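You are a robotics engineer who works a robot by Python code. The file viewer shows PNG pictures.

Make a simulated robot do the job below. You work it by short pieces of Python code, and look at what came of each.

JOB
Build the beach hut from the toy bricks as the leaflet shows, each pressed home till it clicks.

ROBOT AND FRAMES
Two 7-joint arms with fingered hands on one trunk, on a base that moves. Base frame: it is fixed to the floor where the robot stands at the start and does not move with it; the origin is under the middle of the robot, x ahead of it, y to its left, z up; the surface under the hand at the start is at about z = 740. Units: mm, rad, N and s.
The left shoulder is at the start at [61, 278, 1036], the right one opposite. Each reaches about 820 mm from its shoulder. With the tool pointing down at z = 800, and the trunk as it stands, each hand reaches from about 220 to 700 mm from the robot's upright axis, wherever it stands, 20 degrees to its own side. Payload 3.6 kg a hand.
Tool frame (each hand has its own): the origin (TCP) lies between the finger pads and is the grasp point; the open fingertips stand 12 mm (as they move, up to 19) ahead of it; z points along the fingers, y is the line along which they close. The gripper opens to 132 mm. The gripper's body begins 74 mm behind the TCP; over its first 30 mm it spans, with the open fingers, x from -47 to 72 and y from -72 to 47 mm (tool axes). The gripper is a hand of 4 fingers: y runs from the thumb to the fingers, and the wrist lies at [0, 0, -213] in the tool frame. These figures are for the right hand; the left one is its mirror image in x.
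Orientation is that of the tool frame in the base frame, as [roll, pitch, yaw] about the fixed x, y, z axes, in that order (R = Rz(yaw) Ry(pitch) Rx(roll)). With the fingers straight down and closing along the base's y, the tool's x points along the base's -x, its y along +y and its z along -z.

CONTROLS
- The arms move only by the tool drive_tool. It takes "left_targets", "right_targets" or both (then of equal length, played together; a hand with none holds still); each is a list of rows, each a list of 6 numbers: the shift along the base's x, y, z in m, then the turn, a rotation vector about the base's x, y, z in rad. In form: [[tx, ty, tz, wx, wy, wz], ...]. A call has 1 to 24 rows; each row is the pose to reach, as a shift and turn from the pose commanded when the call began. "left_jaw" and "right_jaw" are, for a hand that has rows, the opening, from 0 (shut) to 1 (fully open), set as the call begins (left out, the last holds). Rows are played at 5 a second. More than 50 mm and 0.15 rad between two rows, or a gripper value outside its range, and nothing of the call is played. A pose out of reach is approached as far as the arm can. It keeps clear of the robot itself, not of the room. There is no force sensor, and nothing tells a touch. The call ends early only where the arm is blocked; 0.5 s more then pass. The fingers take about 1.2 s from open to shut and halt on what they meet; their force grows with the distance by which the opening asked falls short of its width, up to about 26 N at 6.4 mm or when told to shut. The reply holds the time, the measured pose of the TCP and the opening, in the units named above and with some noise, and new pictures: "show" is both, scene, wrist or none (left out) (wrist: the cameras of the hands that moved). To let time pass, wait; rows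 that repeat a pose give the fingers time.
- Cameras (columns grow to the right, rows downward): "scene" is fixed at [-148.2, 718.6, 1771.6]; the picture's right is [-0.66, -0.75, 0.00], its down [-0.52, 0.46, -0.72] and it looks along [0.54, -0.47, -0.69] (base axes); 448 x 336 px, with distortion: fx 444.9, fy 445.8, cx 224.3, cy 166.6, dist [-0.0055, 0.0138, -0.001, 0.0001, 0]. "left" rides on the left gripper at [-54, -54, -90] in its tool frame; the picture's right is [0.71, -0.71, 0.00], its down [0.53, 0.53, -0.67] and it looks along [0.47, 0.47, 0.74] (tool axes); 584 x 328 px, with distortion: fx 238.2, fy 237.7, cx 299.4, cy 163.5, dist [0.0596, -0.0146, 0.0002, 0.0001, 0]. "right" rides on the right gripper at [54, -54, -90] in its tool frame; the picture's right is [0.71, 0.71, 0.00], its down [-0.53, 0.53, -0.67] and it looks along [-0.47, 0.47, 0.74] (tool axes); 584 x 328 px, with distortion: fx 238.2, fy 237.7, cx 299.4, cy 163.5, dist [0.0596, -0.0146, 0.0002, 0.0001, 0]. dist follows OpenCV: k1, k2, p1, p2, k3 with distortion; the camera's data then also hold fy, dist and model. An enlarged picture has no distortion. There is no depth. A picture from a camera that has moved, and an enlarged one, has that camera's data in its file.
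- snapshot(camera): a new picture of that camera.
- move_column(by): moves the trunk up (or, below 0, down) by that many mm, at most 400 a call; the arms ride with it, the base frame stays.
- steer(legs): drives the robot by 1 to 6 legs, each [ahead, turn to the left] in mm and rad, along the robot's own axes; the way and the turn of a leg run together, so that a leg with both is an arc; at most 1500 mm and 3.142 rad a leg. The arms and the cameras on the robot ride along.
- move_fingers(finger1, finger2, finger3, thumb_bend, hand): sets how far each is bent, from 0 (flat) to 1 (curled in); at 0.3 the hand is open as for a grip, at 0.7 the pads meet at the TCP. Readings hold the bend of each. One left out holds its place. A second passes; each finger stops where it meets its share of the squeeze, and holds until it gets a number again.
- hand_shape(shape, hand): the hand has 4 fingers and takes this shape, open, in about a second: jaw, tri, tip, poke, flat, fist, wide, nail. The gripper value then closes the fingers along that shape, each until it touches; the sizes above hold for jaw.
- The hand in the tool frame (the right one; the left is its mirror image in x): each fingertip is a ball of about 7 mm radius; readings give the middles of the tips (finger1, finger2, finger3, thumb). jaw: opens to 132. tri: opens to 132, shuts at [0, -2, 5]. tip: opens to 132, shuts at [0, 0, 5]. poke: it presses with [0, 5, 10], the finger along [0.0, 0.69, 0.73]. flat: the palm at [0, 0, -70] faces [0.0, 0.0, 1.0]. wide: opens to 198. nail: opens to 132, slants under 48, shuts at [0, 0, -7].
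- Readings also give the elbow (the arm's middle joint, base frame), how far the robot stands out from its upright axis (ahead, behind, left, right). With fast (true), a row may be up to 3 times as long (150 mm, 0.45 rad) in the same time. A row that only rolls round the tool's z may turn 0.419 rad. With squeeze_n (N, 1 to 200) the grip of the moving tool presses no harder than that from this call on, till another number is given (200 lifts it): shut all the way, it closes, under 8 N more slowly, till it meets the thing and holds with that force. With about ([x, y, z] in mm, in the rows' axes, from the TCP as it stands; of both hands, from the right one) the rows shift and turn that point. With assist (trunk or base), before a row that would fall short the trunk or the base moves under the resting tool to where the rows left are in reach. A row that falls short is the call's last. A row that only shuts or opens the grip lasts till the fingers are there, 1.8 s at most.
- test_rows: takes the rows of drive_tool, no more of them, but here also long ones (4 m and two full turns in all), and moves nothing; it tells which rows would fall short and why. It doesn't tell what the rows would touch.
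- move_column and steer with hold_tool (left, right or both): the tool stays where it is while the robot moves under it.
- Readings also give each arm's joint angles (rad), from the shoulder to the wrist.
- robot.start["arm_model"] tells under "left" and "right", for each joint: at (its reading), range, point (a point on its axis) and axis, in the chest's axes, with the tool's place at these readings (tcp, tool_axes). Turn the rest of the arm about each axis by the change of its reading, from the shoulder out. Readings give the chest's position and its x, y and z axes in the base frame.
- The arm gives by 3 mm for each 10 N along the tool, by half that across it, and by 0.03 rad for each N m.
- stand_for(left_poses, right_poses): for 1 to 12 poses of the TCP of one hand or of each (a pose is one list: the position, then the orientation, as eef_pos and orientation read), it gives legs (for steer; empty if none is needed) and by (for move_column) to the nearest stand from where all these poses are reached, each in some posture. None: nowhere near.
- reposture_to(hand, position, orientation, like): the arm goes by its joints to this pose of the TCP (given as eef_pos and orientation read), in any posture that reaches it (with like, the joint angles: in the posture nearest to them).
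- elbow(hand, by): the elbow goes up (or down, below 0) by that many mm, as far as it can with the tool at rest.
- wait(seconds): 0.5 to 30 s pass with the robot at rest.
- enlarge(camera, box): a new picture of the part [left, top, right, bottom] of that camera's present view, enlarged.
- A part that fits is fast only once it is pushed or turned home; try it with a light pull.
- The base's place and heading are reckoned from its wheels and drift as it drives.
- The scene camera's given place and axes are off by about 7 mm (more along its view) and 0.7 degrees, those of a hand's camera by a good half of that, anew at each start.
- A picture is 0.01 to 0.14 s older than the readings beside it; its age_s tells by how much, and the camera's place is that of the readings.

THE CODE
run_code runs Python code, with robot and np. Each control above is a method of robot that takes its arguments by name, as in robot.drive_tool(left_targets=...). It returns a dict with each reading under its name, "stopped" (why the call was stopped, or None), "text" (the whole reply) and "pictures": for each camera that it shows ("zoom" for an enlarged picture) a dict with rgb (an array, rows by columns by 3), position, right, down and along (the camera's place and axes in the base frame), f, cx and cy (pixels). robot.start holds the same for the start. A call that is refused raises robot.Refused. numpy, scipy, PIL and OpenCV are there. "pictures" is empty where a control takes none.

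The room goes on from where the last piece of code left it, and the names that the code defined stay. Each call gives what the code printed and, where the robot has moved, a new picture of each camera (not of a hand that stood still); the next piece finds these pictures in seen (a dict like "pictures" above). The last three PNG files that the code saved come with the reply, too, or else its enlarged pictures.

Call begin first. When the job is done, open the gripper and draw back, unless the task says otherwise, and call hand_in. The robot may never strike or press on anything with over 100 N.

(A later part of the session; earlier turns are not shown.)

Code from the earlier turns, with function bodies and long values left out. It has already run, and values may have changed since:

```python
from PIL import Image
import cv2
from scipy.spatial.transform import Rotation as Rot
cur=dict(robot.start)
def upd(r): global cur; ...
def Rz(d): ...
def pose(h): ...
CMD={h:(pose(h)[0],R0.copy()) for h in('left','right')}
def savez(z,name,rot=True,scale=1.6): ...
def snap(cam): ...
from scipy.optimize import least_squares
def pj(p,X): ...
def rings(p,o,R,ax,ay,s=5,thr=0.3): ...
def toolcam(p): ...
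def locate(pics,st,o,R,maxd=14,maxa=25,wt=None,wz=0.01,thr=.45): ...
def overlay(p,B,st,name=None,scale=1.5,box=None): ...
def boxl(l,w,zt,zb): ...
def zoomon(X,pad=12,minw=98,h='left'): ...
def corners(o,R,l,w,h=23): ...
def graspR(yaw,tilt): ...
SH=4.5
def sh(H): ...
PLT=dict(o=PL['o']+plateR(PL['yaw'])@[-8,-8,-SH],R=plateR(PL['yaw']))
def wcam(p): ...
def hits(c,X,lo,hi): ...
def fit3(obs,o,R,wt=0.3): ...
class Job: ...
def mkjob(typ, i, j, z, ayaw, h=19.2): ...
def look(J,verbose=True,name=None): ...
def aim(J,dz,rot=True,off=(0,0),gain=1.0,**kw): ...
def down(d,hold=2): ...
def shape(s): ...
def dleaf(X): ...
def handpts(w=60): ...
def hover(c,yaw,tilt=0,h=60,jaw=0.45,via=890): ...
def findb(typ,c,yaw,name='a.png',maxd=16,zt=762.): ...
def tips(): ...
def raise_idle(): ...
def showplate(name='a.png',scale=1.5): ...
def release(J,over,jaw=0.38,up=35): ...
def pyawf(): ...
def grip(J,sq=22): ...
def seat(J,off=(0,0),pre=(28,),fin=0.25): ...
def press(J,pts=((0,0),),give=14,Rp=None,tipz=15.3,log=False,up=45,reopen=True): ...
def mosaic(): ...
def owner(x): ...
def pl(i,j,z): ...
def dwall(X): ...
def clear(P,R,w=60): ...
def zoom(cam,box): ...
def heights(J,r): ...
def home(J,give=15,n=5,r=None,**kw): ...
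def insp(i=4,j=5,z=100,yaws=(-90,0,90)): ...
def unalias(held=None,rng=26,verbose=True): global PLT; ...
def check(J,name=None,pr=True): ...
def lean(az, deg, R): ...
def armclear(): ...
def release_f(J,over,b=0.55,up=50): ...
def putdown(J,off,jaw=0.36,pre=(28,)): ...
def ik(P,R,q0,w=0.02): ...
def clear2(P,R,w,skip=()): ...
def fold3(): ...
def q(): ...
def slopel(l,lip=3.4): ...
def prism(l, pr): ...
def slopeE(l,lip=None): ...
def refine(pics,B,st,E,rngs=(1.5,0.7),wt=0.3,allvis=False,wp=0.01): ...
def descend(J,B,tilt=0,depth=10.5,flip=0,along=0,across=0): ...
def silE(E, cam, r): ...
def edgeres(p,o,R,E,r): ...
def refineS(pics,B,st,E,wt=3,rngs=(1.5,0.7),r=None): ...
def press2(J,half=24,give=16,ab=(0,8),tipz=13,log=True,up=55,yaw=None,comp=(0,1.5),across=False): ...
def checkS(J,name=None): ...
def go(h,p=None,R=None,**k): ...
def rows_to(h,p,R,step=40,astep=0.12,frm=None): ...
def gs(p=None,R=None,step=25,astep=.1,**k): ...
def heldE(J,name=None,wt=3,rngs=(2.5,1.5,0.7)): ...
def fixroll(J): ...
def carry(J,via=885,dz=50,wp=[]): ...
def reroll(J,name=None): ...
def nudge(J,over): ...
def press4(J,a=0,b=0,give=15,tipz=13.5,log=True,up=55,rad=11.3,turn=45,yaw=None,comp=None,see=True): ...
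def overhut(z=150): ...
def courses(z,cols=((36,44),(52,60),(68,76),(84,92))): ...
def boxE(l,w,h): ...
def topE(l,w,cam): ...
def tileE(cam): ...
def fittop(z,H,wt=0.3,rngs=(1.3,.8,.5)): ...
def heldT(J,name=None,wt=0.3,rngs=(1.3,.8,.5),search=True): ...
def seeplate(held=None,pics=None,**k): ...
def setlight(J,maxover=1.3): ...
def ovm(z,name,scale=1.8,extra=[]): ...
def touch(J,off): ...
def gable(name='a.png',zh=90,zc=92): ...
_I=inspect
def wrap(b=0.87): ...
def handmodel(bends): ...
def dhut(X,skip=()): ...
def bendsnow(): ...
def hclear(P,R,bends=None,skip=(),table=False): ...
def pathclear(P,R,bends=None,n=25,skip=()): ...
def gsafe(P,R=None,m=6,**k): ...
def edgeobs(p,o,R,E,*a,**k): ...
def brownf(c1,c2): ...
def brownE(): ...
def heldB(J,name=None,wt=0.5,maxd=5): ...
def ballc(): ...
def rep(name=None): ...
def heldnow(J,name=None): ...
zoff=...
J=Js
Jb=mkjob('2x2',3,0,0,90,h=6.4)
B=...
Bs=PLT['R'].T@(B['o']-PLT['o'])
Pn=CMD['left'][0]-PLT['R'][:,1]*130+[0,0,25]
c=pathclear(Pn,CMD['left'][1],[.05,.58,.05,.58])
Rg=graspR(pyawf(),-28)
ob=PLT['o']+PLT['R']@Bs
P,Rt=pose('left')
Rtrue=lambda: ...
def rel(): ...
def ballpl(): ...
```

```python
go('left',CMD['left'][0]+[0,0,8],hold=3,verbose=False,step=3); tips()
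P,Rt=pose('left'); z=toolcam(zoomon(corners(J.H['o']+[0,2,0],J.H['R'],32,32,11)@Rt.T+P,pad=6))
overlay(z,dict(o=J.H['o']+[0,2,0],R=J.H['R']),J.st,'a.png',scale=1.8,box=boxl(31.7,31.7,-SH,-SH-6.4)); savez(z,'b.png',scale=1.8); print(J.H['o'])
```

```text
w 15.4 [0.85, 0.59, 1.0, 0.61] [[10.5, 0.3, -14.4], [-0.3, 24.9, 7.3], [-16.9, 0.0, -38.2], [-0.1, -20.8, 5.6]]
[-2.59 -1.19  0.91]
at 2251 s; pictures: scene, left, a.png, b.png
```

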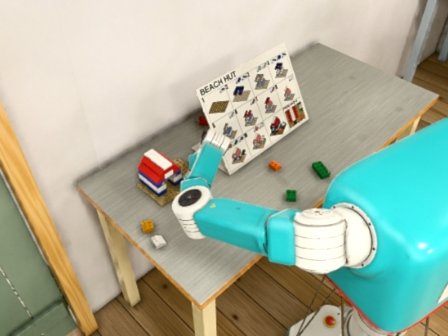

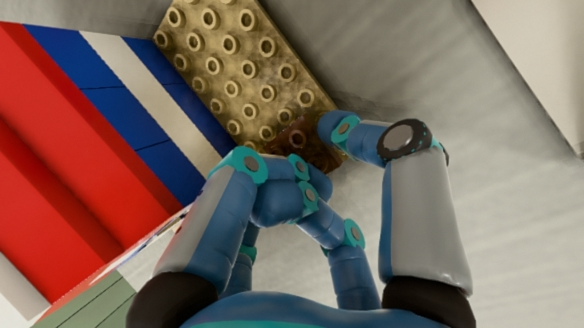

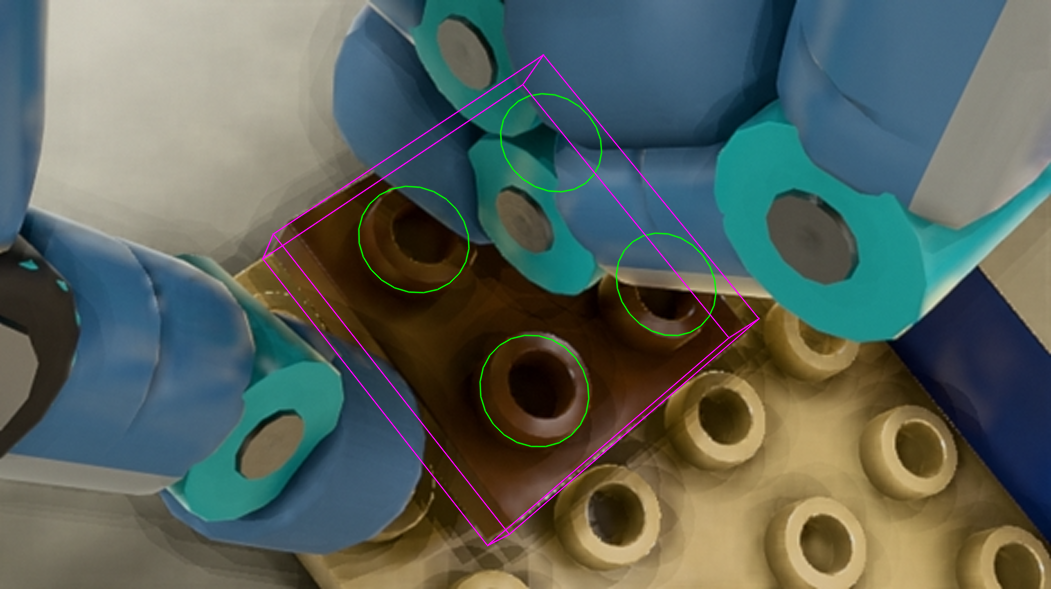

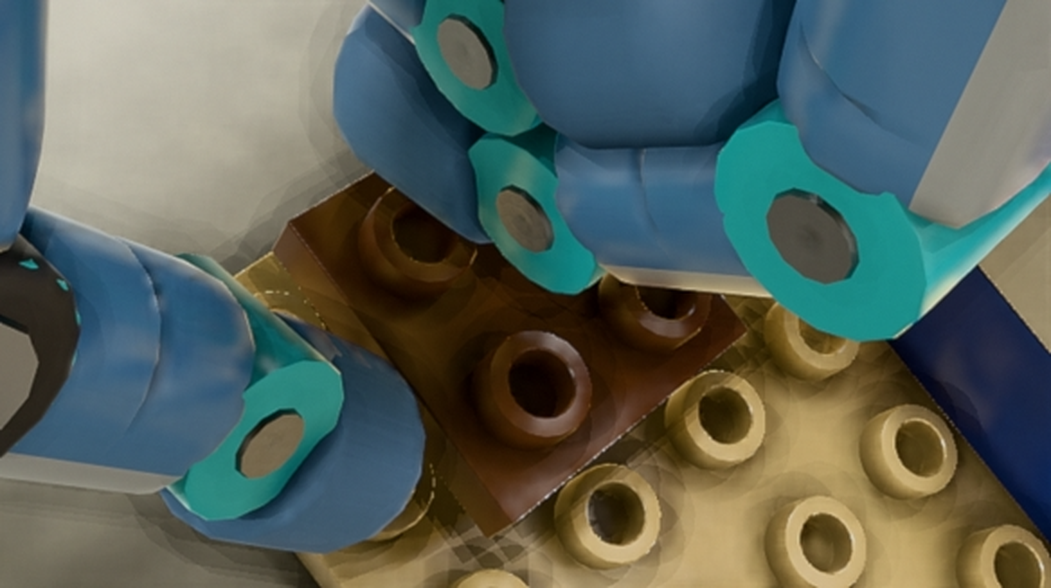

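```python
def brownpts():
    X=[];T=[];K=[]; h=15.8
    for s in ((8,8),(8,-8),(-8,8),(-8,-8)):
        for a in np.radians(np.arange(0,360,15)):
            X.append([s[0]+RH*np.cos(a),s[1]+RH*np.sin(a),0]); T.append([-np.sin(a),np.cos(a),0]); K.append(0)
    for t in np.arange(-14.5,14.6,1.0):
        for k,(x,tt) in enumerate((([h,t,-4.6],[0,1,0]),([-h,t,-4.6],[0,1,0]),([t,h,-4.6],[1,0,0]),([t,-h,-10.8],[1,0,0]),([t,-h,-4.6],[1,0,0]))):
            X.append(x);T.append(tt);K.append(k+1)
    return np.array(X,float),np.array(T,float),np.array(K)
RH=2.85
def bobs(p,o,R,rng):
    X,T,K=brownpts(); W=o+X@R.T; uv=pj(p,W); d=pj(p,W+0.2*T@R.T)-uv; d/=np.linalg.norm(d,axis=1)[:,None]; nn=np.c_[-d[:,1],d[:,0]]
    cen=np.where((K==0)[:,None],np.c_[np.sign(X[:,:2])*8,0*K],np.c_[0*X[:,:2],X[:,2]]); sg=np.sign(((uv-pj(p,o+cen@R.T))*nn).sum(1)); nn*=sg[:,None]
    kk=p['f']/np.linalg.norm(o-p['position']); s=np.arange(-rng*kk-2,rng*kk+2.01,.25); im=cv2.GaussianBlur(p['rgb'].astype('f4'),(0,0),0.9)
    def samp(G): return cv2.remap(im,G[...,0].astype('f4'),G[...,1].astype('f4'),cv2.INTER_LINEAR,borderMode=cv2.BORDER_REPLICATE)
    I=sum(samp(uv[:,None]+s[None,:,None]*nn[:,None]+t*d[:,None]) for t in(-1.2,0,1.2))/3; Lg=np.log(I+10)
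    D=Lg[:,8:]-Lg[:,:-8]; sm=s[4:-4]; g=np.where((K==5)[:,None],np.abs(D.mean(2)),D.mean(2)); out=[]
    for i in range(len(X)):
        j=g[i].argmax()
        if g[i,j]<(0.10 if K[i] in(0,5) else 0.2) or j<2 or j>len(sm)-3: continue
        lo,hi=max(0,j-5),min(len(sm),j+6); w=np.clip(g[i,lo:hi]-.6*g[i,j],0,None); u=uv[i]+nn[i]*(w@sm[lo:hi]/w.sum())
        if not(4<u[0]<580 and 4<u[1]<324): continue
        c=samp((u+np.array([-1.0,-.5,.5,1.0])[:,None]*kk*nn[i])[None])[0]
        fing=(c[:,2]>c[:,0]*1.0)&(c[:,2]>25)
        if fing.any(): continue
        if K[i] in(0,5):
            if (c[:,1]>0.85*c[:,0]+8).any() or c[1,0]>140: continue
        elif not(c[0,0]>1.25*c[0,1] or c[1,0]>1.25*c[1,1]) or c[3,0]>1.45*c[3,1]: continue
        out.append((X[i],u,nn[i],K[i]))
    return [np.array(a) for a in zip(*out)]
def fitB(z,o,R,rngs=(1.6,1.0,.6,.45),wt=0.5):
    R00=R
    for rng in rngs:
        X,uv,nn,K=bobs(z,o,R,rng); wk=np.array([1,1,1,1,.4,.4])[K]
        def Tt(d): return o+d[:3],Rot.from_rotvec(d[3:6]).as_matrix()@R
        def f(d):
            oo,RR=Tt(d); W=oo+X@RR.T
            return np.r_[wk*(((pj(z,W)-uv)*nn).sum(1)*np.linalg.norm(W-z['position'],axis=1)/z['f']+d[6]*(K==0)),wt*Rot.from_matrix(RR@R00.T).as_rotvec(),.004*d[:3],d[6]*.3]
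        s=least_squares(f,np.zeros(7),loss='cauchy',f_scale=max(.08,rng*.15),x_scale=[1,1,1,.01,.01,.01,1]); o,R=Tt(s.x)
    r=s.fun[:len(X)]/wk
    return dict(o=o,R=R,n=int((np.abs(r)<.2).sum()),ne=len(X),rms=float(np.median(np.abs(r))),by={int(k):(int((K==k).sum()),round(float(np.median(r[K==k])),2)) for k in np.unique(K)},uv=uv,dr=s.x[6])
def heldB(J,name=None,wt=0.5,search=False):
    P,Rt=pose('left'); z=toolcam(zoomon(corners(J.H['o'],J.H['R'],32,32,11)@Rt.T+P,pad=6))
    F=fitB(z,J.H['o'],J.H['R'],wt=wt)
    if search or F['n']<55:
        for d in([2,0,0],[-2,0,0],[0,2,0],[0,-2,0],[0,0,2.5],[0,0,-2.5]):
            try: G=fitB(z,J.H['o']+d,J.H['R'],wt=wt)
            except Exception: continue
            if G['n']>F['n']+3: F=G
    if name:
        im=overlay(z,F,J.st,None,scale=1.8,box=boxl(31.7,31.7,-SH,-SH-6.4))[::-1,::-1].copy()
        for u in F['uv']: cv2.circle(im,tuple(np.round((u+.5)*1.8-.5).astype(int)),1,(255,255,0),-1)
        Image.fromarray(im[::-1,::-1]).save(name)
    if F['n']<40: raise Exception('brown not seen well %d'%F['n'])
    J.H=F; J.z=z; return F
J.H=dict(o=J.H['o']+[0,2.5,-.5],R=Rtrue())
for i in range(4):
    H=heldB(J,'a.png',wt=.2,search=i==0); P,Rt=pose('left'); print(H['o'],np.degrees(Rot.from_matrix(J.Rl.T@PLT['R'].T@Rt@H['R']).as_rotvec()),H['n'],H['ne'],'%.3f'%H['rms'],H['by'],H['dr'])
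```

```text
[-1.33  2.93  3.58] [-3.29 -0.17 -1.25] 93 104 0.060 {0: (51, -0.0), 1: (18, 0.03), 2: (8, 0.03), 3: (4, 0.04), 4: (3, -0.03), 5: (20, 0.05)} 0.01642096029381535
[-1.38  2.92  3.57] [-3.14  0.06 -1.18] 93 109 0.053 {0: (51, 0.0), 1: (21, 0.03), 2: (8, 0.02), 3: (4, 0.03), 4: (4, -0.07), 5: (21, 0.05)} 0.024163651738955315
[-1.38  2.92  3.57] [-3.13  0.09 -1.18] 93 109 0.056 {0: (51, 0.0), 1: (21, 0.02), 2: (8, 0.02), 3: (4, 0.03), 4: (4, -0.07), 5: (21, 0.06)} 0.019536226578206264
[-1.37  2.92  3.57] [-3.13  0.07 -1.19] 94 108 0.055 {0: (51, 0.0), 1: (21, 0.02), 2: (8, 0.02), 3: (4, 0.03), 4: (4, -0.07), 5: (20, 0.04)} 0.020637628175210056
at 2251 s; pictures: a.png
```

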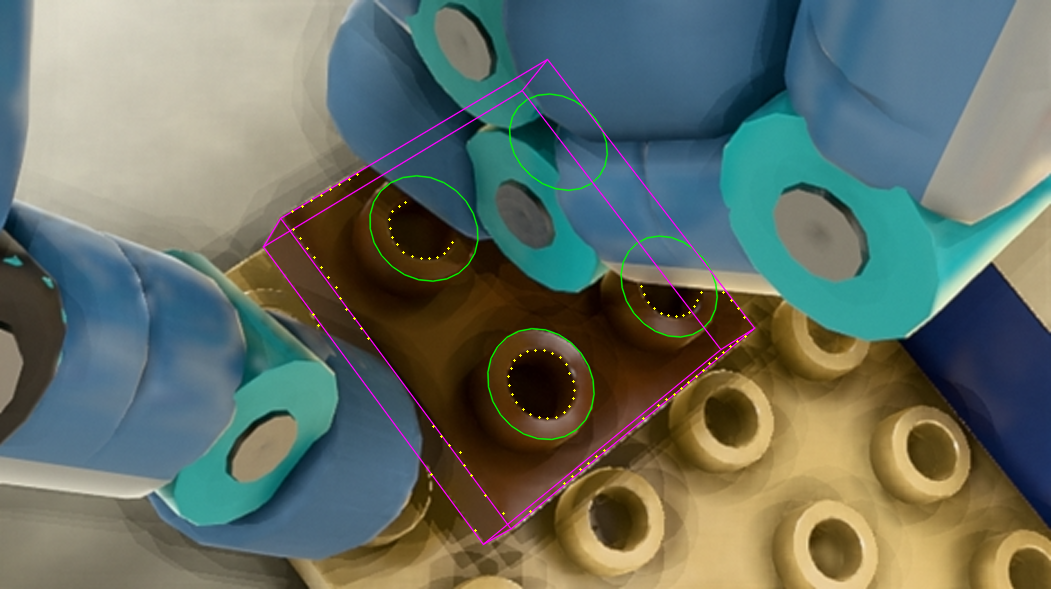

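```python
Jb.H=J.H; Jb.lean=True; J=Jb
def target(J,off,dz):
    P,Rt=pose('left'); Rb=Rt@J.H['R']; Rg=PLT['R']@J.Rl@Rb.T@CMD['left'][1]; Ra=PLT['R']@J.Rl@J.H['R'].T
    return PLT['o']+PLT['R']@(J.ol+[off[0],off[1],dz])-Ra@J.H['o']-(P-CMD['left'][0]),Rg
t1,Rg=target(J,(88,-10),15); print(gsafe(t1,Rg,m=4,step=6))
t2,Rg=target(J,(0,-10),15); print(gsafe(t2,Rg,m=4,step=10,hold=2)); q(); tips()
look(J,name='a.png'); print(hclear(*pose('left')),hclear(*target(J,(0,0),3.4)))
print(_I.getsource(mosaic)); showplate('b.png')
```

```text
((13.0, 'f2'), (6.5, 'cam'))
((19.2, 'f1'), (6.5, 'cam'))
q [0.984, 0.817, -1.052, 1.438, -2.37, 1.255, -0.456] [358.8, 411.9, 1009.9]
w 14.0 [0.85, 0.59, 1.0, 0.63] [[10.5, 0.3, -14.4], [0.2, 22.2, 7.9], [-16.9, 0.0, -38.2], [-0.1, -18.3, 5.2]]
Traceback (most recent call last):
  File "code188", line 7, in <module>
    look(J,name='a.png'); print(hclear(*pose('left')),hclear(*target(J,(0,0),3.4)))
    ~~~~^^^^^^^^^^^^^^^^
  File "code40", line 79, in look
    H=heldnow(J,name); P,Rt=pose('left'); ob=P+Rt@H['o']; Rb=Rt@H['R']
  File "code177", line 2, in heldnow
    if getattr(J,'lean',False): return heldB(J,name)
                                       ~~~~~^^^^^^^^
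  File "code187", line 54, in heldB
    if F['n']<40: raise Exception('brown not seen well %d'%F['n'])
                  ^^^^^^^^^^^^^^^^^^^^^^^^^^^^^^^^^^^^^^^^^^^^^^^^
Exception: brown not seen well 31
at 2257 s; pictures: scene, left, a.png
```

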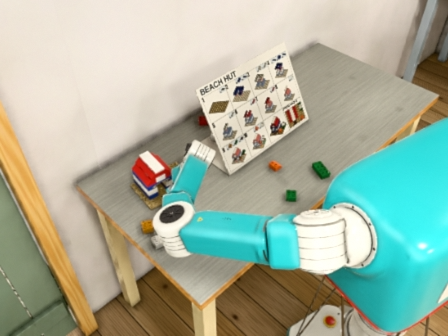

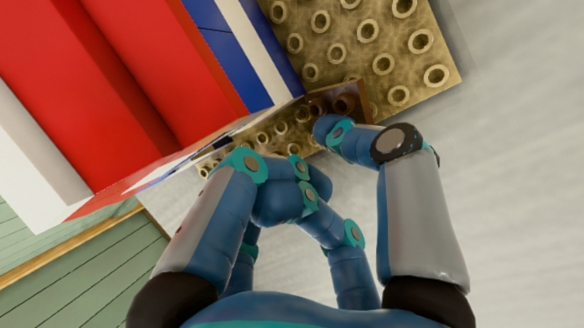

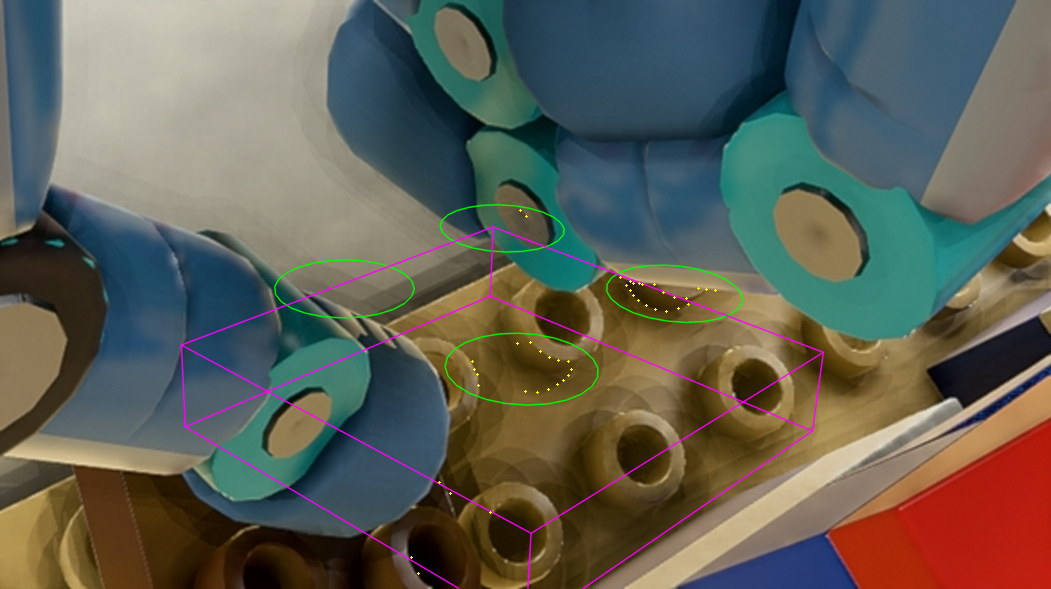

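```python
savez(zoom('left',[240,20,480,155]),'a.png',scale=1.7)
r_=robot.enlarge(camera='scene',box=[110,130,230,220]); Image.fromarray(r_['pictures']['zoom']['rgb'].astype('u1')).resize((896,672)).save('b.png')
showplate('c.png'); print(pose('left')[0]-CMD['left'][0],ballpl())
```

```text
[ 0.97 -0.76  0.62] [array([45.63,  5.33, 24.88]), array([86.21,  5.71, 25.12])]
at 2257 s; pictures: a.png, b.png, c.png
```

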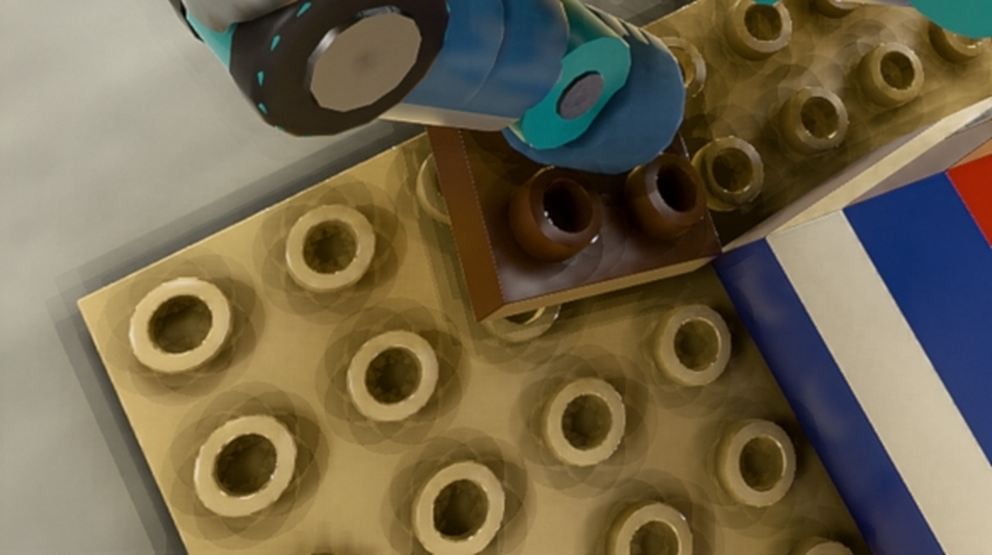

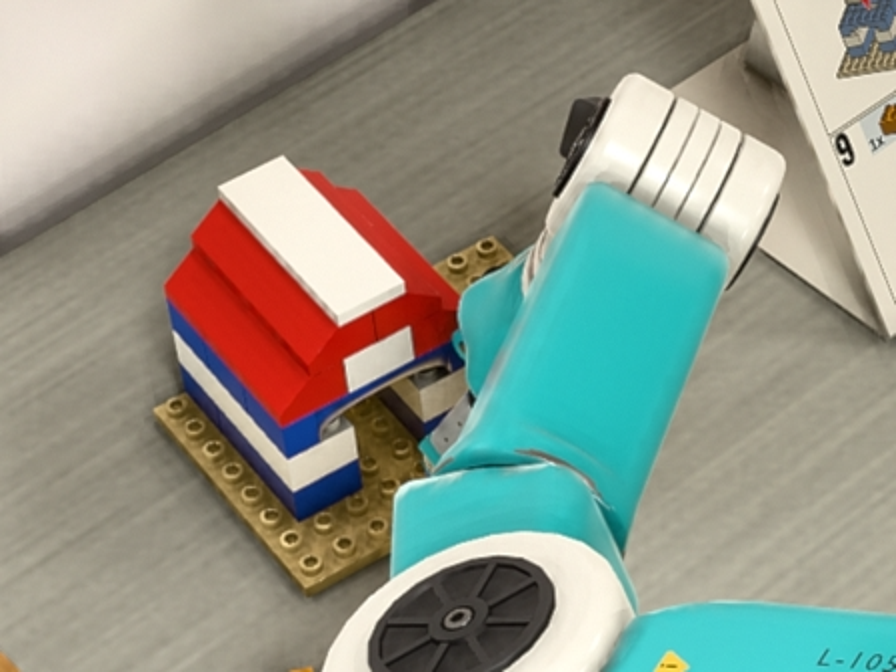

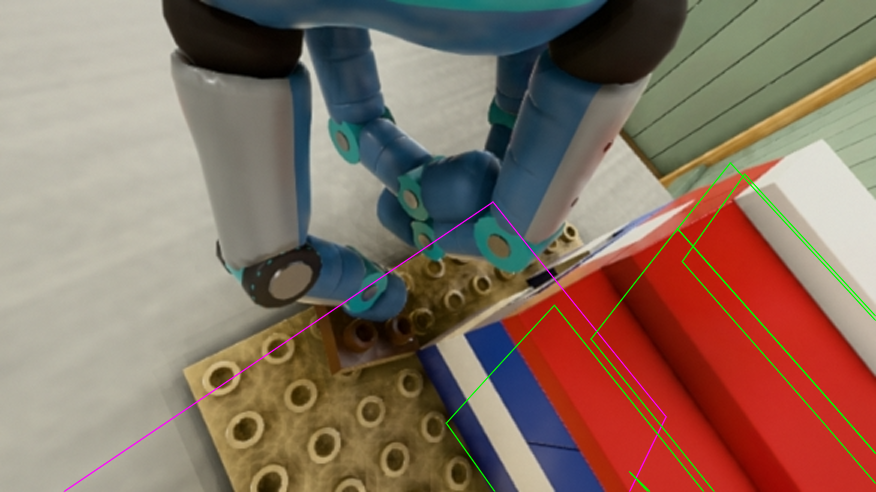

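```python
gs(CMD['left'][0]+[-10,0,14],step=5); gs(CMD['left'][0]+[-45,-25,40],step=12,hold=3)
upd(robot.move_fingers(hand='left',finger2=0.4,thumb_bend=0.4))
v=wcam(snap('left')); savez(v,'a.png',rot=False,scale=2)
pics=[wcam(zoom('left',b)) for b in([120,0,440,180],[260,0,580,180])]
o0=np.array([650,220,748.7]); D=[]
for p in pics:
    out,_,_=rings(p,o0,np.eye(3),(-70,130),(-130,130),s=4,thr=.58)
    for a in out:
        if all(np.hypot(*(a[:2]-d))>4 for d in D): D.append(a[:2])
D=np.array(D)+o0[:2]; print(D.round(1))
best=max((abs(np.exp(2j*np.pi*(D@Rz(a)[:2,0])/16).mean())+abs(np.exp(2j*np.pi*(D@Rz(a)[:2,1])/16).mean()),a) for a in np.arange(-10,40,.25)); print(best)
```

```text
[[653.2 156.3]
 [670.1 171.2]
 [654.1 172.2]
 [669.2 190.6]
 [653.1 195.9]
 [688.  202. ]
 [674.6 206.6]
 [658.5 211.9]
 [672.9 219.3]
 [673.9 234.9]
 [658.1 235.9]
 [674.9 250.8]
 [659.  251.8]
 [691.7 265.8]
 [675.9 266.7]
 [660.  267.7]
 [676.8 282.6]
 [661.  283.6]
 [677.7 298.6]
 [661.9 299.6]
 [678.7 314.5]
 [662.9 315.4]]
(np.float64(1.6772980308303722), np.float64(-3.5))
at 2262 s; pictures: scene, left, a.png
```

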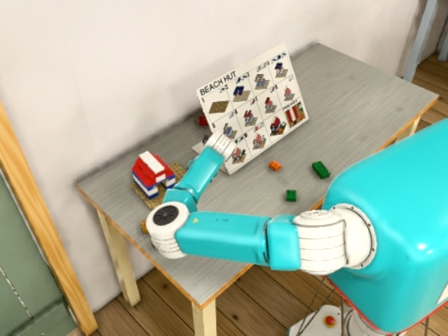

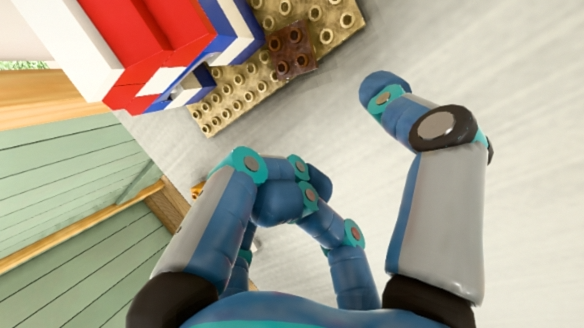

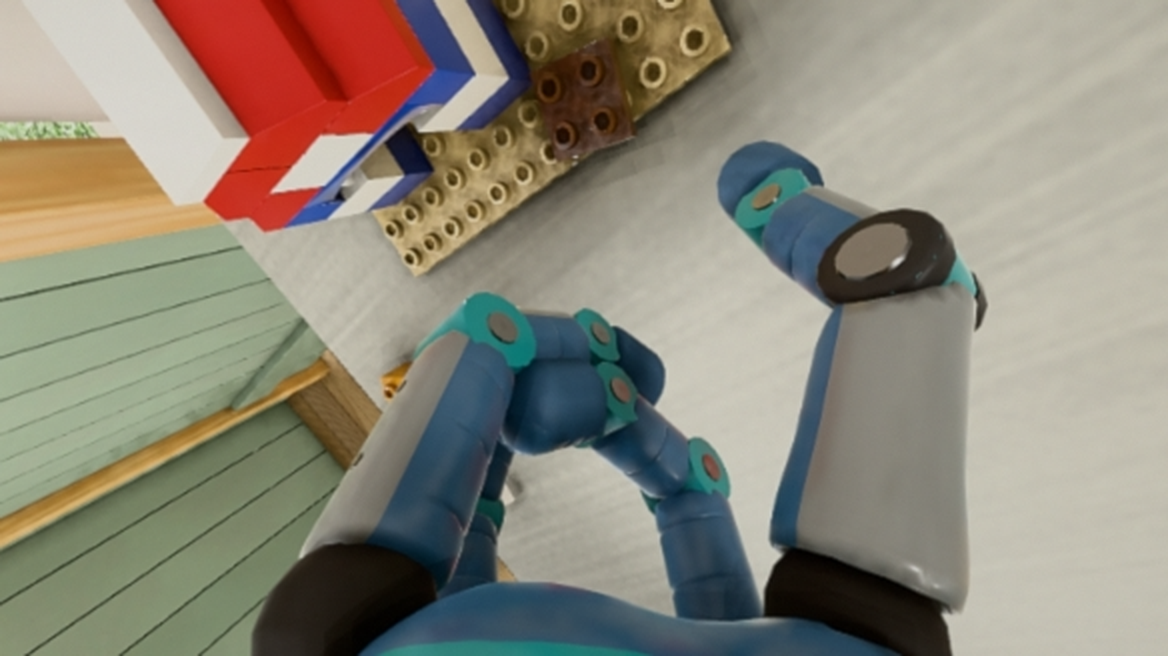

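```python
Rn_=Rz(-3.5-90); PLT=dict(o=np.array([662.9,315.4,744.2])-Rn_@[8,8,0],R=Rn_); seeplate(); seeplate(); print(PLT['o'],pyawf(),PLT['n'],PLT['rms'],'centre',pl(5.5,4,0))
Rg=graspR(pyawf()-10,-28)
print(gsafe(pl(7.6,0.3,50)-Rg@[0,0,5],Rg,hold=3))
o=pl(7.5,.8,15.4); seeplate(held=(o,Rz(-18),34,34,11)); print(PLT['o'],pyawf(),PLT['n'],PLT['rms'])
o=pl(7.5,.8,15.4); z=wcam(zoomon(corners(o,Rz(-18),50,50,11),pad=4)); B=locate([z],J.st,o,Rz(-18),8,20,wt=.3)
print(PLT['R'].T@(B['o']-PLT['o']),np.degrees(Rot.from_matrix(J.Rl.T@PLT['R'].T@B['R']).as_rotvec()),B['n'],B['rms']); overlay(z,B,J.st,'a.png',scale=1.6,box=boxl(31.7,31.7,-SH,-SH-6.4)); showplate('b.png')
```

```text
[655.44 324.41 743.6 ] -3.4930797545091408 19 0.07441236560678942 centre [713.96 232.67 743.79]
((13.8, 'f2'), (86.7, 'cam'))
[653.63 324.19 743.9 ] -3.4061214009477694 25 0.09000998102591967
[126.72  13.08  16.36] [ -1.72   0.21 -15.04] 4 0.03962091152807857
at 2264 s; pictures: scene, left, a.png, b.png
```

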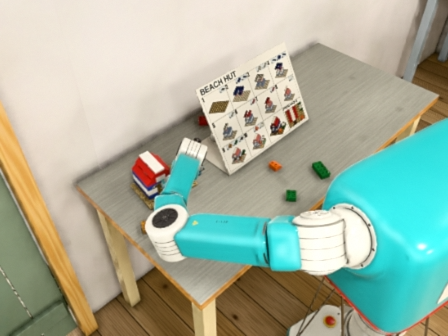

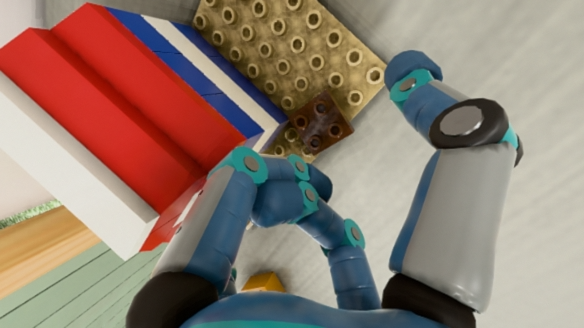

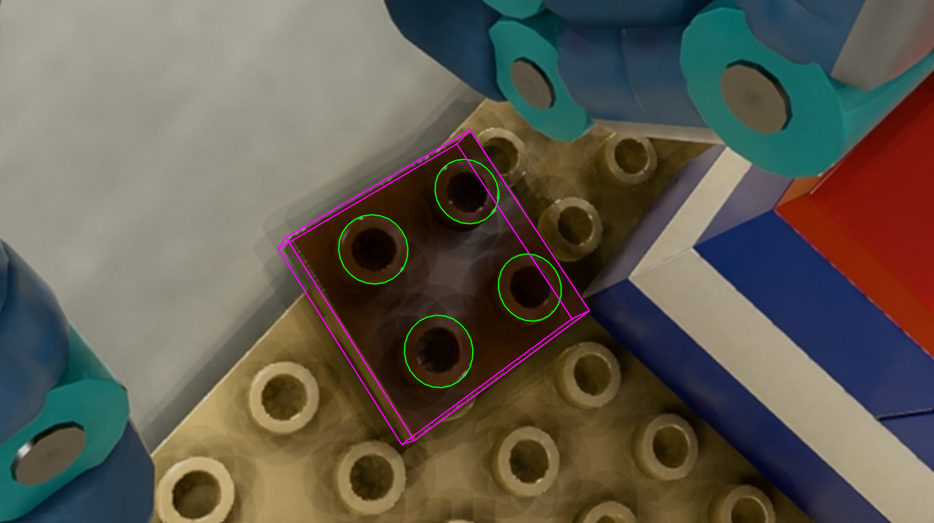

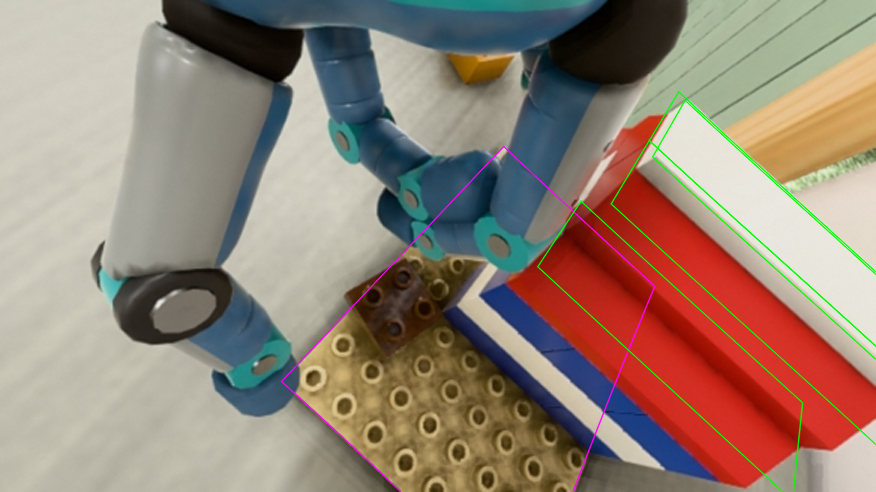

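```python
upd(robot.move_fingers(hand='left',finger2=0.57,thumb_bend=0.45)); upd(robot.move_fingers(hand='left',finger2=0.57,thumb_bend=0.45)); tips()
Bl=dict(o=PLT['R'].T@(B['o']-PLT['o']),R=PLT['R'].T@B['R']); Bl['o'][2]=15.4
def seeB(name=None,maxd=8,pr=True):
    global Bl
    o=PLT['o']+PLT['R']@Bl['o']; R=PLT['R']@Bl['R']; seeplate(held=(o,R,34,34,11))
    o=PLT['o']+PLT['R']@Bl['o']; R=PLT['R']@Bl['R']; z=wcam(zoomon(corners(o,R,44,44,11),pad=4))
    B=locate([z],J.st,o,R,maxd,15,wt=3,wz=.05)
    if B is None or B['n']<3:
        B=fitB(z,o,R,rngs=(2.5,1.6,1,.6,.45),wt=3)
    if name: overlay(z,B,J.st,name,scale=1.6,box=boxl(31.7,31.7,-SH,-SH-6.4))
    Bl=dict(o=PLT['R'].T@(B['o']-PLT['o']),R=PLT['R'].T@B['R'])
    if pr: print('piece',Bl['o'],np.degrees(Rot.from_matrix(J.Rl.T@Bl['R']).as_rotvec()),'n',B['n'],'plate',PLT['o'],'%.1f'%pyawf(),'balls',*ballpl())
def f2to(X,k=0,R=None,**kw):
    # bring fingertip (0: finger2, 1: thumb) to the plate point X
    d=PLT['R']@(np.array(X,float)-ballpl()[k]); c=pathclear(CMD['left'][0]+d,CMD['left'][1],n=6); assert c[0][0]>2.5 and c[1][0]>5,c
    go('left',CMD['left'][0]+d,verbose=False,**{'hold':2,'step':4,**kw}); return c
gsafe(CMD['left'][0]+[-8,0,0],graspR(pyawf(),-28),m=4,hold=2); seeplate()
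print(f2to([100,17,28],step=8)); seeB(); print(f2to([100,17,16])); seeB(); print(f2to([102,17,15.6])); seeB('a.png')
```

```text
w 38.0 [0.85, 0.56, 1.0, 0.44] [[10.5, 0.3, -14.4], [-0.3, 30.7, 5.5], [-16.9, 0.0, -38.2], [-1.0, -48.1, 6.4]]
((9.3, 'f2'), (64.6, 'cam'))
piece [126.67  13.14  15.82] [ -1.77  -1.05 -15.42] n 3 plate [654.59 324.54 744.7 ] -3.5 balls [101.02  17.13  28.36] [179.82  18.12  27.92]
((8.6, 'f2'), (63.8, 'cam'))
piece [125.75  13.06  14.43] [  0.84  -0.21 -15.21] n 84 plate [653.59 322.99 743.46] -3.4 balls [99.42 16.96 16.13] [178.22  17.94  15.66]
((7.9, 'f2'), (61.3, 'cam'))
piece [133.73  13.93  32.3 ] [ -3.16  15.26 -15.41] n 47 plate [654.31 324.1  743.36] -3.5 balls [102.92  17.45  15.  ] [181.72  18.41  14.62]
at 2271 s; pictures: scene, left, a.png
```

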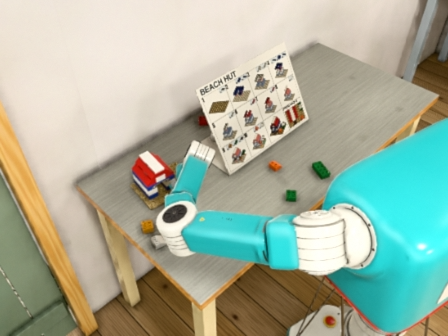

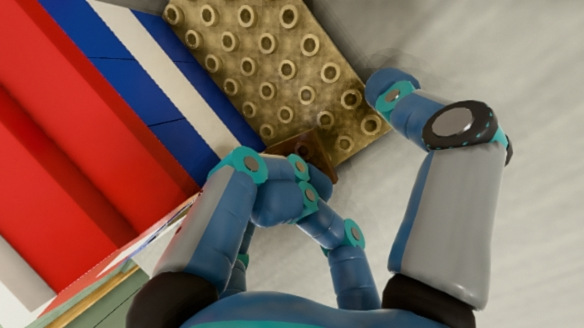

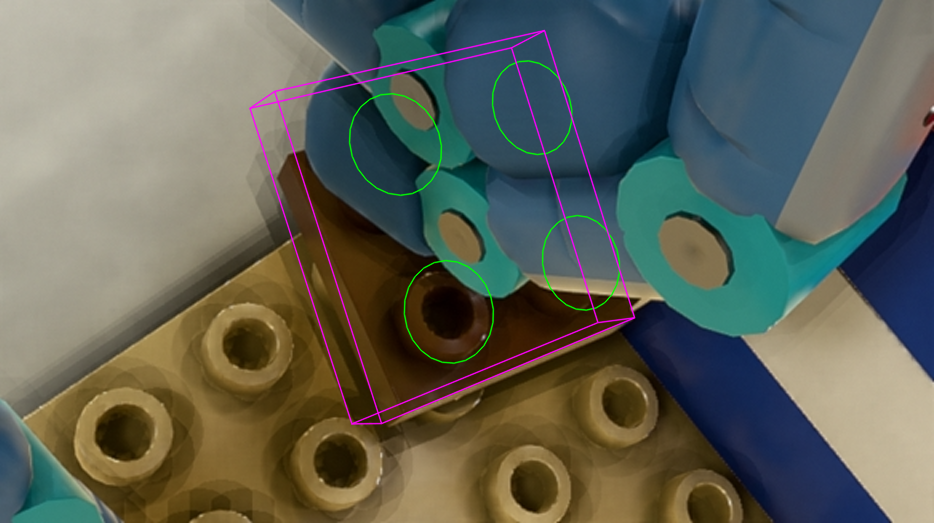

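```python
Bl=dict(o=np.array([126.7,13.1,15.4]),R=J.Rl@Rz(-15.3))
go('left',CMD['left'][0]+[-1.0,0,1.0],hold=2,verbose=False)
for b in (0.59,0.61,0.63,0.645):
    upd(robot.move_fingers(hand='left',finger2=b)); seeplate(); print(b,cur['left_fingertips'][1],ballpl()[0],PLT['o'],'%.1f'%pyawf())
Bl['o'][0]=ballpl()[0][0]+22
seeB('a.png')
```

```text
0.59 [0.3, 24.1, 5.0] [109.23  15.56  16.71] [653.42 324.16 743.59] -3.5
0.61 [0.0, 22.8, 4.8] [110.5   15.69  17.08] [653.49 324.22 743.38] -3.5
0.63 [0.4, 18.4, 5.1] [114.87  15.45  16.64] [653.52 324.2  743.4 ] -3.5
0.645 [0.0, 16.7, 5.4] [116.61  15.94  16.59] [653.53 324.24 743.37] -3.5
piece [136.48   9.38  15.5 ] [  1.62   1.08 -27.38] n 3 plate [653.5  324.22 743.39] -3.5 balls [116.6   15.96  16.55] [181.4   17.27  16.21]
at 2275 s; pictures: scene, a.png
```

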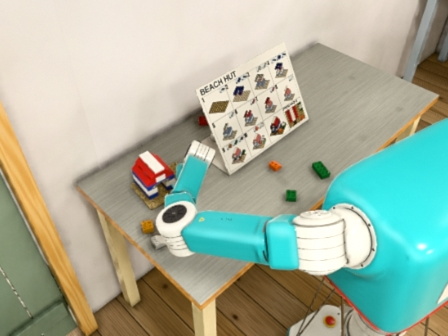

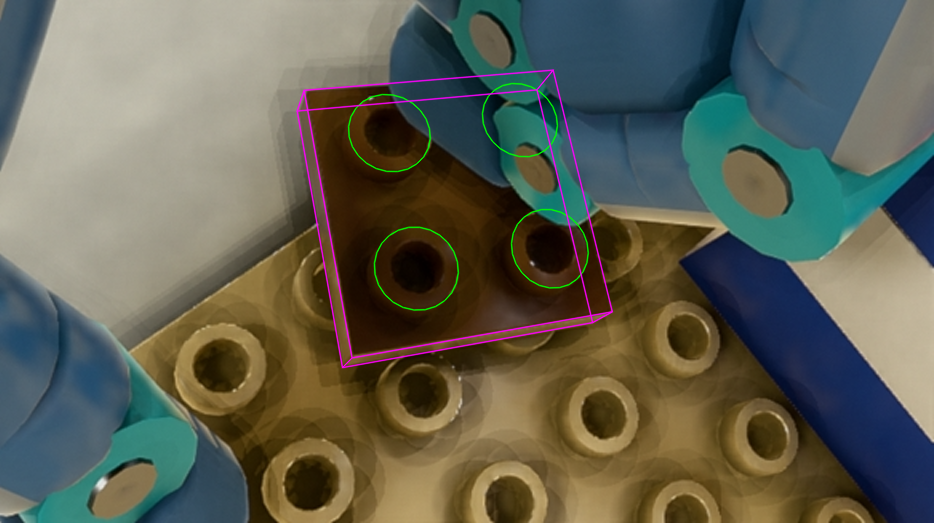

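```python
f2to([110,15,16.3]); f2to([107,3.5,16.0]); seeplate(); print(ballpl()[0])
for x in (112,116,120,124):
    f2to([x,3.5,15.8]); Bl['o'][0]=max(Bl['o'][0],ballpl()[0][0]+23); seeB('a.png')
```

```text
[105.15   2.81  14.43]
piece [139.59   9.85  15.86] [  0.02  -0.19 -25.28] n 4 plate [655.18 324.4  744.75] -3.4 balls [112.94   3.86  15.61] [177.74   5.15  15.37]
piece [141.78  10.2   15.67] [ -0.45  -0.41 -22.77] n 4 plate [654.23 323.5  743.73] -3.4 balls [115.79   3.87  15.77] [180.59   5.15  15.51]
piece [144.22  10.98  15.46] [ -0.63  -1.02 -14.71] n 4 plate [654.67 324.8  745.62] -3.4 balls [120.49   3.1   16.18] [185.29   4.34  15.96]
piece [145.02  14.72  15.91] [-1.79 -1.05 -0.06] n 3 plate [654.75 323.49 743.45] -3.4 balls [123.43   3.27  15.71] [188.23   4.54  15.44]
at 2281 s; pictures: scene, left, a.png
```

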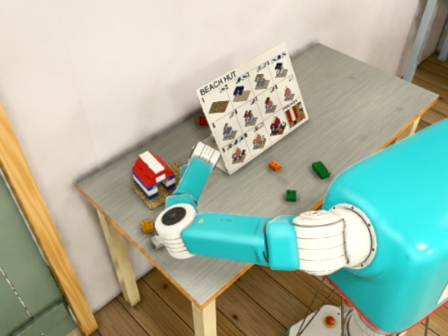

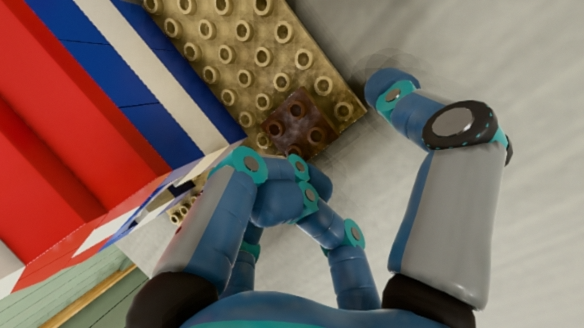

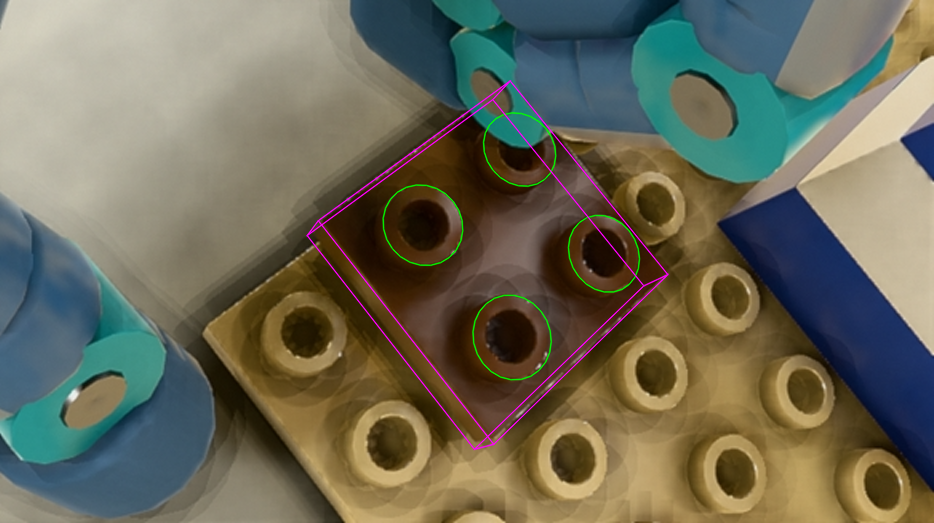

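```python
f2to([119,3,18]); gsafe(CMD['left'][0]+[-60,0,45],m=4); seeplate()
Rg=graspR(40,-28)
print(gsafe(np.array([560,335,830.]),Rg)); print(gsafe(np.array([598,372,800.])-[12,10,0],Rg,hold=3)); q()
upd(robot.move_fingers(hand='left',finger1=0.5)); upd(robot.move_fingers(hand='left',finger1=0.45)); print(hclear(*pose('left')))
Ba=findb('2x2',(598,372),45,maxd=16)
```

```text
((82.9, 'th'), (97.7, 'th'))
((59.8, 'th'), (233.4, 'th'))
q [0.794, 1.112, -0.892, 1.728, -2.356, 1.477, 0.045] [302.5, 499.1, 1027.1]
((58.1, 'th'), (248.8, 'th'))
2x2 [601.79 370.36 761.36] yaw 65.3 n 4 0.02
at 2290 s; pictures: scene, left, a.png
```

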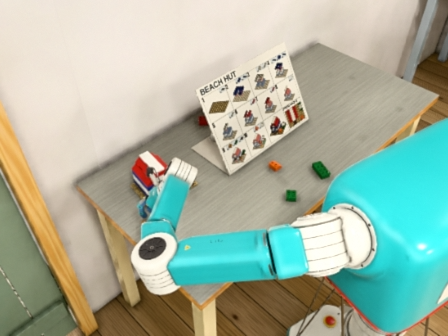

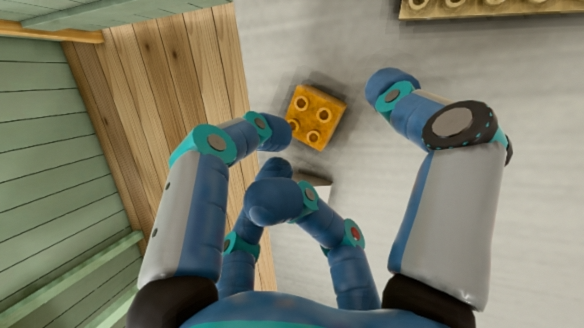

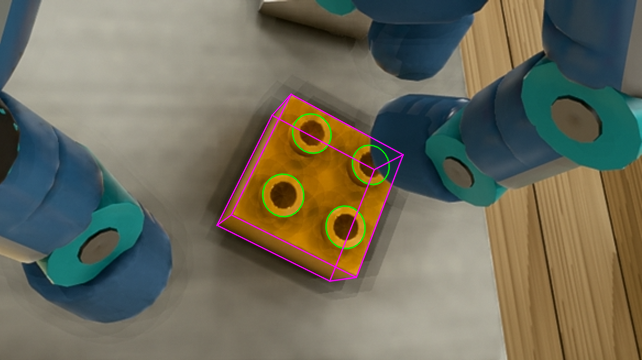

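```python
gsafe([560,300,830],graspR(10,-15)); gsafe([520,190,800],graspR(pyawf(),0))
upd(robot.move_fingers(hand='left',finger1=0.1)); shape('nail'); go('left',jaw=0.33,hold=2,verbose=False); raise_idle(); raise_idle(); tips()
bn=[.05,.56,.05,.56]; J=mkjob('2x2',8,0,0,90,h=6.4); J.lean=False
Rg=graspR(pyawf(),0); Rg=lean(pyawf()+75,2,Rg)
t=PLT['o']+PLT['R']@[145,14.7,28]; t0=t-PLT['R'][:,1]*125
for tt in (t0,t):
    c=pathclear(tt,Rg,bn); print(c); assert min(c)[0]>2.5; gs(tt,Rg,step=15,hold=2)
q(); seeB('a.png'); print(hclear(PLT['o']+PLT['R']@[145,14.7,5.5],Rg,bn))
```

```text
w 73.8 [0.17, 0.61, 0.16, 0.5] [[-83.9, -0.5, -0.5], [0.3, 28.8, -7.3], [86.2, 0.6, -0.7], [-0.1, -27.6, -6.2]]
((49.2, 'f1'), (85.6, 'cam'))
((8.6, 'f2'), (39.3, 'cam'))
q [1.244, 0.482, -1.042, 0.651, -1.902, 1.435, -1.096] [400.6, 290.9, 1036.7]
piece [144.48  14.61  14.82] [ 0.24 -0.35 -0.51] n 4 plate [653.49 324.03 743.77] -3.5 balls [117.45  16.95  34.64] [173.78  17.44  31.62]
((8.4, 'palm'), (46.7, 'cam'))
at 2307 s; pictures: scene, left, a.png
```

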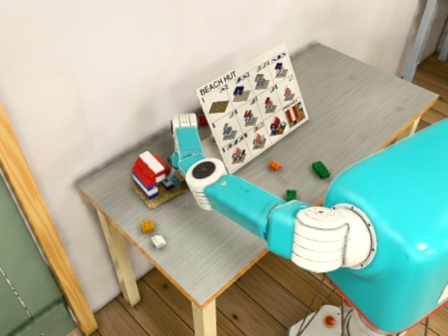

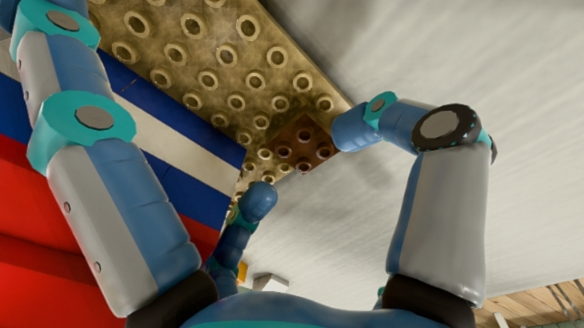

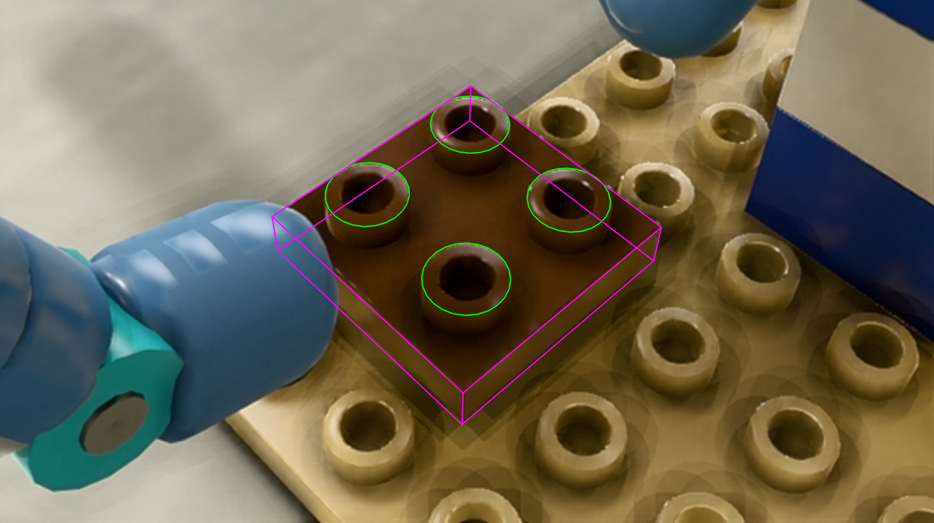

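```python
Rg=graspR(pyawf()-.4,0); go('left',None,Rg,jaw=0.33,squeeze_n=200,hold=3,verbose=False); tips(); raise_idle(); tips()
T=np.array(cur['left_fingertips']); assert T[0,2]<-7.5 and T[2,2]<-7.5
ob=PLT['o']+PLT['R']@np.r_[Bl['o'][:2],15.4]; Rb=PLT['R']@J.Rl
P,Rt=pose('left'); go('left',CMD['left'][0]+np.r_[ob[:2]-P[:2],ob[2]-2-P[2]],step=8,hold=3,verbose=False)
for i in range(8):
    P,Rt=pose('left'); J.H=dict(o=Rt.T@(ob-P),R=Rt.T@Rb); H=heldnow(J); ob=P+Rt@H['o']
    if i==0: zoff=P[2]-CMD['left'][0][2]
    g=P[2]-CMD['left'][0][2]-zoff; print('in tool',H['o'],H['n'],'give %.1f'%g,np.array(cur['left_fingertips'])[:,2])
    if H['o'][2]<-9.3 or g>2.5: break
    go('left',CMD['left'][0]+np.r_[(ob-P)[:2]*(.7 if i<3 else 0),-min(2,H['o'][2]+9.9)],hold=2,verbose=False)
print(hclear(*pose('left'),bn))
go('left',jaw=0,squeeze_n=8,verbose=False); tips(); sh(heldnow(J))
go('left',CMD['left'][0]+[0,0,7],step=5,hold=2,verbose=False); tips(); look(J,name='a.png')
```

```text
w 42.1 [0.08, 0.61, 0.06, 0.5] [[-93.7, -0.3, -6.6], [0.3, 28.8, -7.3], [95.5, -0.4, -8.6], [-0.1, -27.6, -6.2]]
w 86.6 [0.0, 0.61, 0.02, 0.5] [[-98.5, 0.2, -10.8], [0.3, 28.8, -7.3], [98.3, 0.0, -10.2], [-0.1, -27.6, -6.2]]
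in tool [-0.59 -0.26 -2.84] 4 give 0.0 [ -8.7  -7.3 -10.2  -6.2]
in tool [-0.54  0.   -4.67] 4 give 2.0 [ -9.9  -7.3 -10.2  -6.2]
in tool [ 0.07  0.08 -6.6 ] 4 give 1.0 [ -9.9  -7.3 -10.2  -6.2]
in tool [ 0.37 -0.86 -8.69] 4 give 1.9 [ -9.9  -7.3 -10.2  -6.2]
in tool [ 0.51  0.13 -9.02] 4 give 2.3 [ -9.9  -6.4 -10.2  -6.2]
in tool [ 0.5  -0.05 -9.37] 4 give 2.7 [ -9.9  -7.2 -10.2  -6.2]
((4.5, 'palm'), (50.2, 'cam'))
w 32.1 [0.04, 0.65, 0.06, 0.55] [[-96.7, 0.5, -10.3], [-0.5, 21.7, -6.9], [96.2, 0.0, -10.2], [0.4, -21.0, -7.0]]
o [ 0.14  0.82 -9.45] rot [ 0.54 -0.73  1.03] rms 0.022 n 4
w 22.4 [0.19, 0.71, 0.22, 0.56] [[-84.1, -0.1, 1.4], [0.0, 16.0, -8.6], [81.0, -0.1, 0.7], [0.3, -17.0, -7.3]]
Traceback (most recent call last):
  File "code197", line 13, in <module>
    go('left',CMD['left'][0]+[0,0,7],step=5,hold=2,verbose=False); tips(); look(J,name='a.png')
                                                                           ~~~~^^^^^^^^^^^^^^^^
  File "code40", line 79, in look
    H=heldnow(J,name); P,Rt=pose('left'); ob=P+Rt@H['o']; Rb=Rt@H['R']
  File "code177", line 3, in heldnow
    return _heldnow(J,name)
  File "code106", line 5, in heldnow
    if H is None or H['n']<min(3 if slope else 4,len(J.st)): raise Exception('held brick not seen')
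                                                             ^^^^^^^^^^^^^^^^^^^^^^^^^^^^^^^^^^^^^^
Exception: held brick not seen
at 2316 s; pictures: scene, left, 3988_zoom.png, 3990_zoom.png, 3992_zoom.png
```

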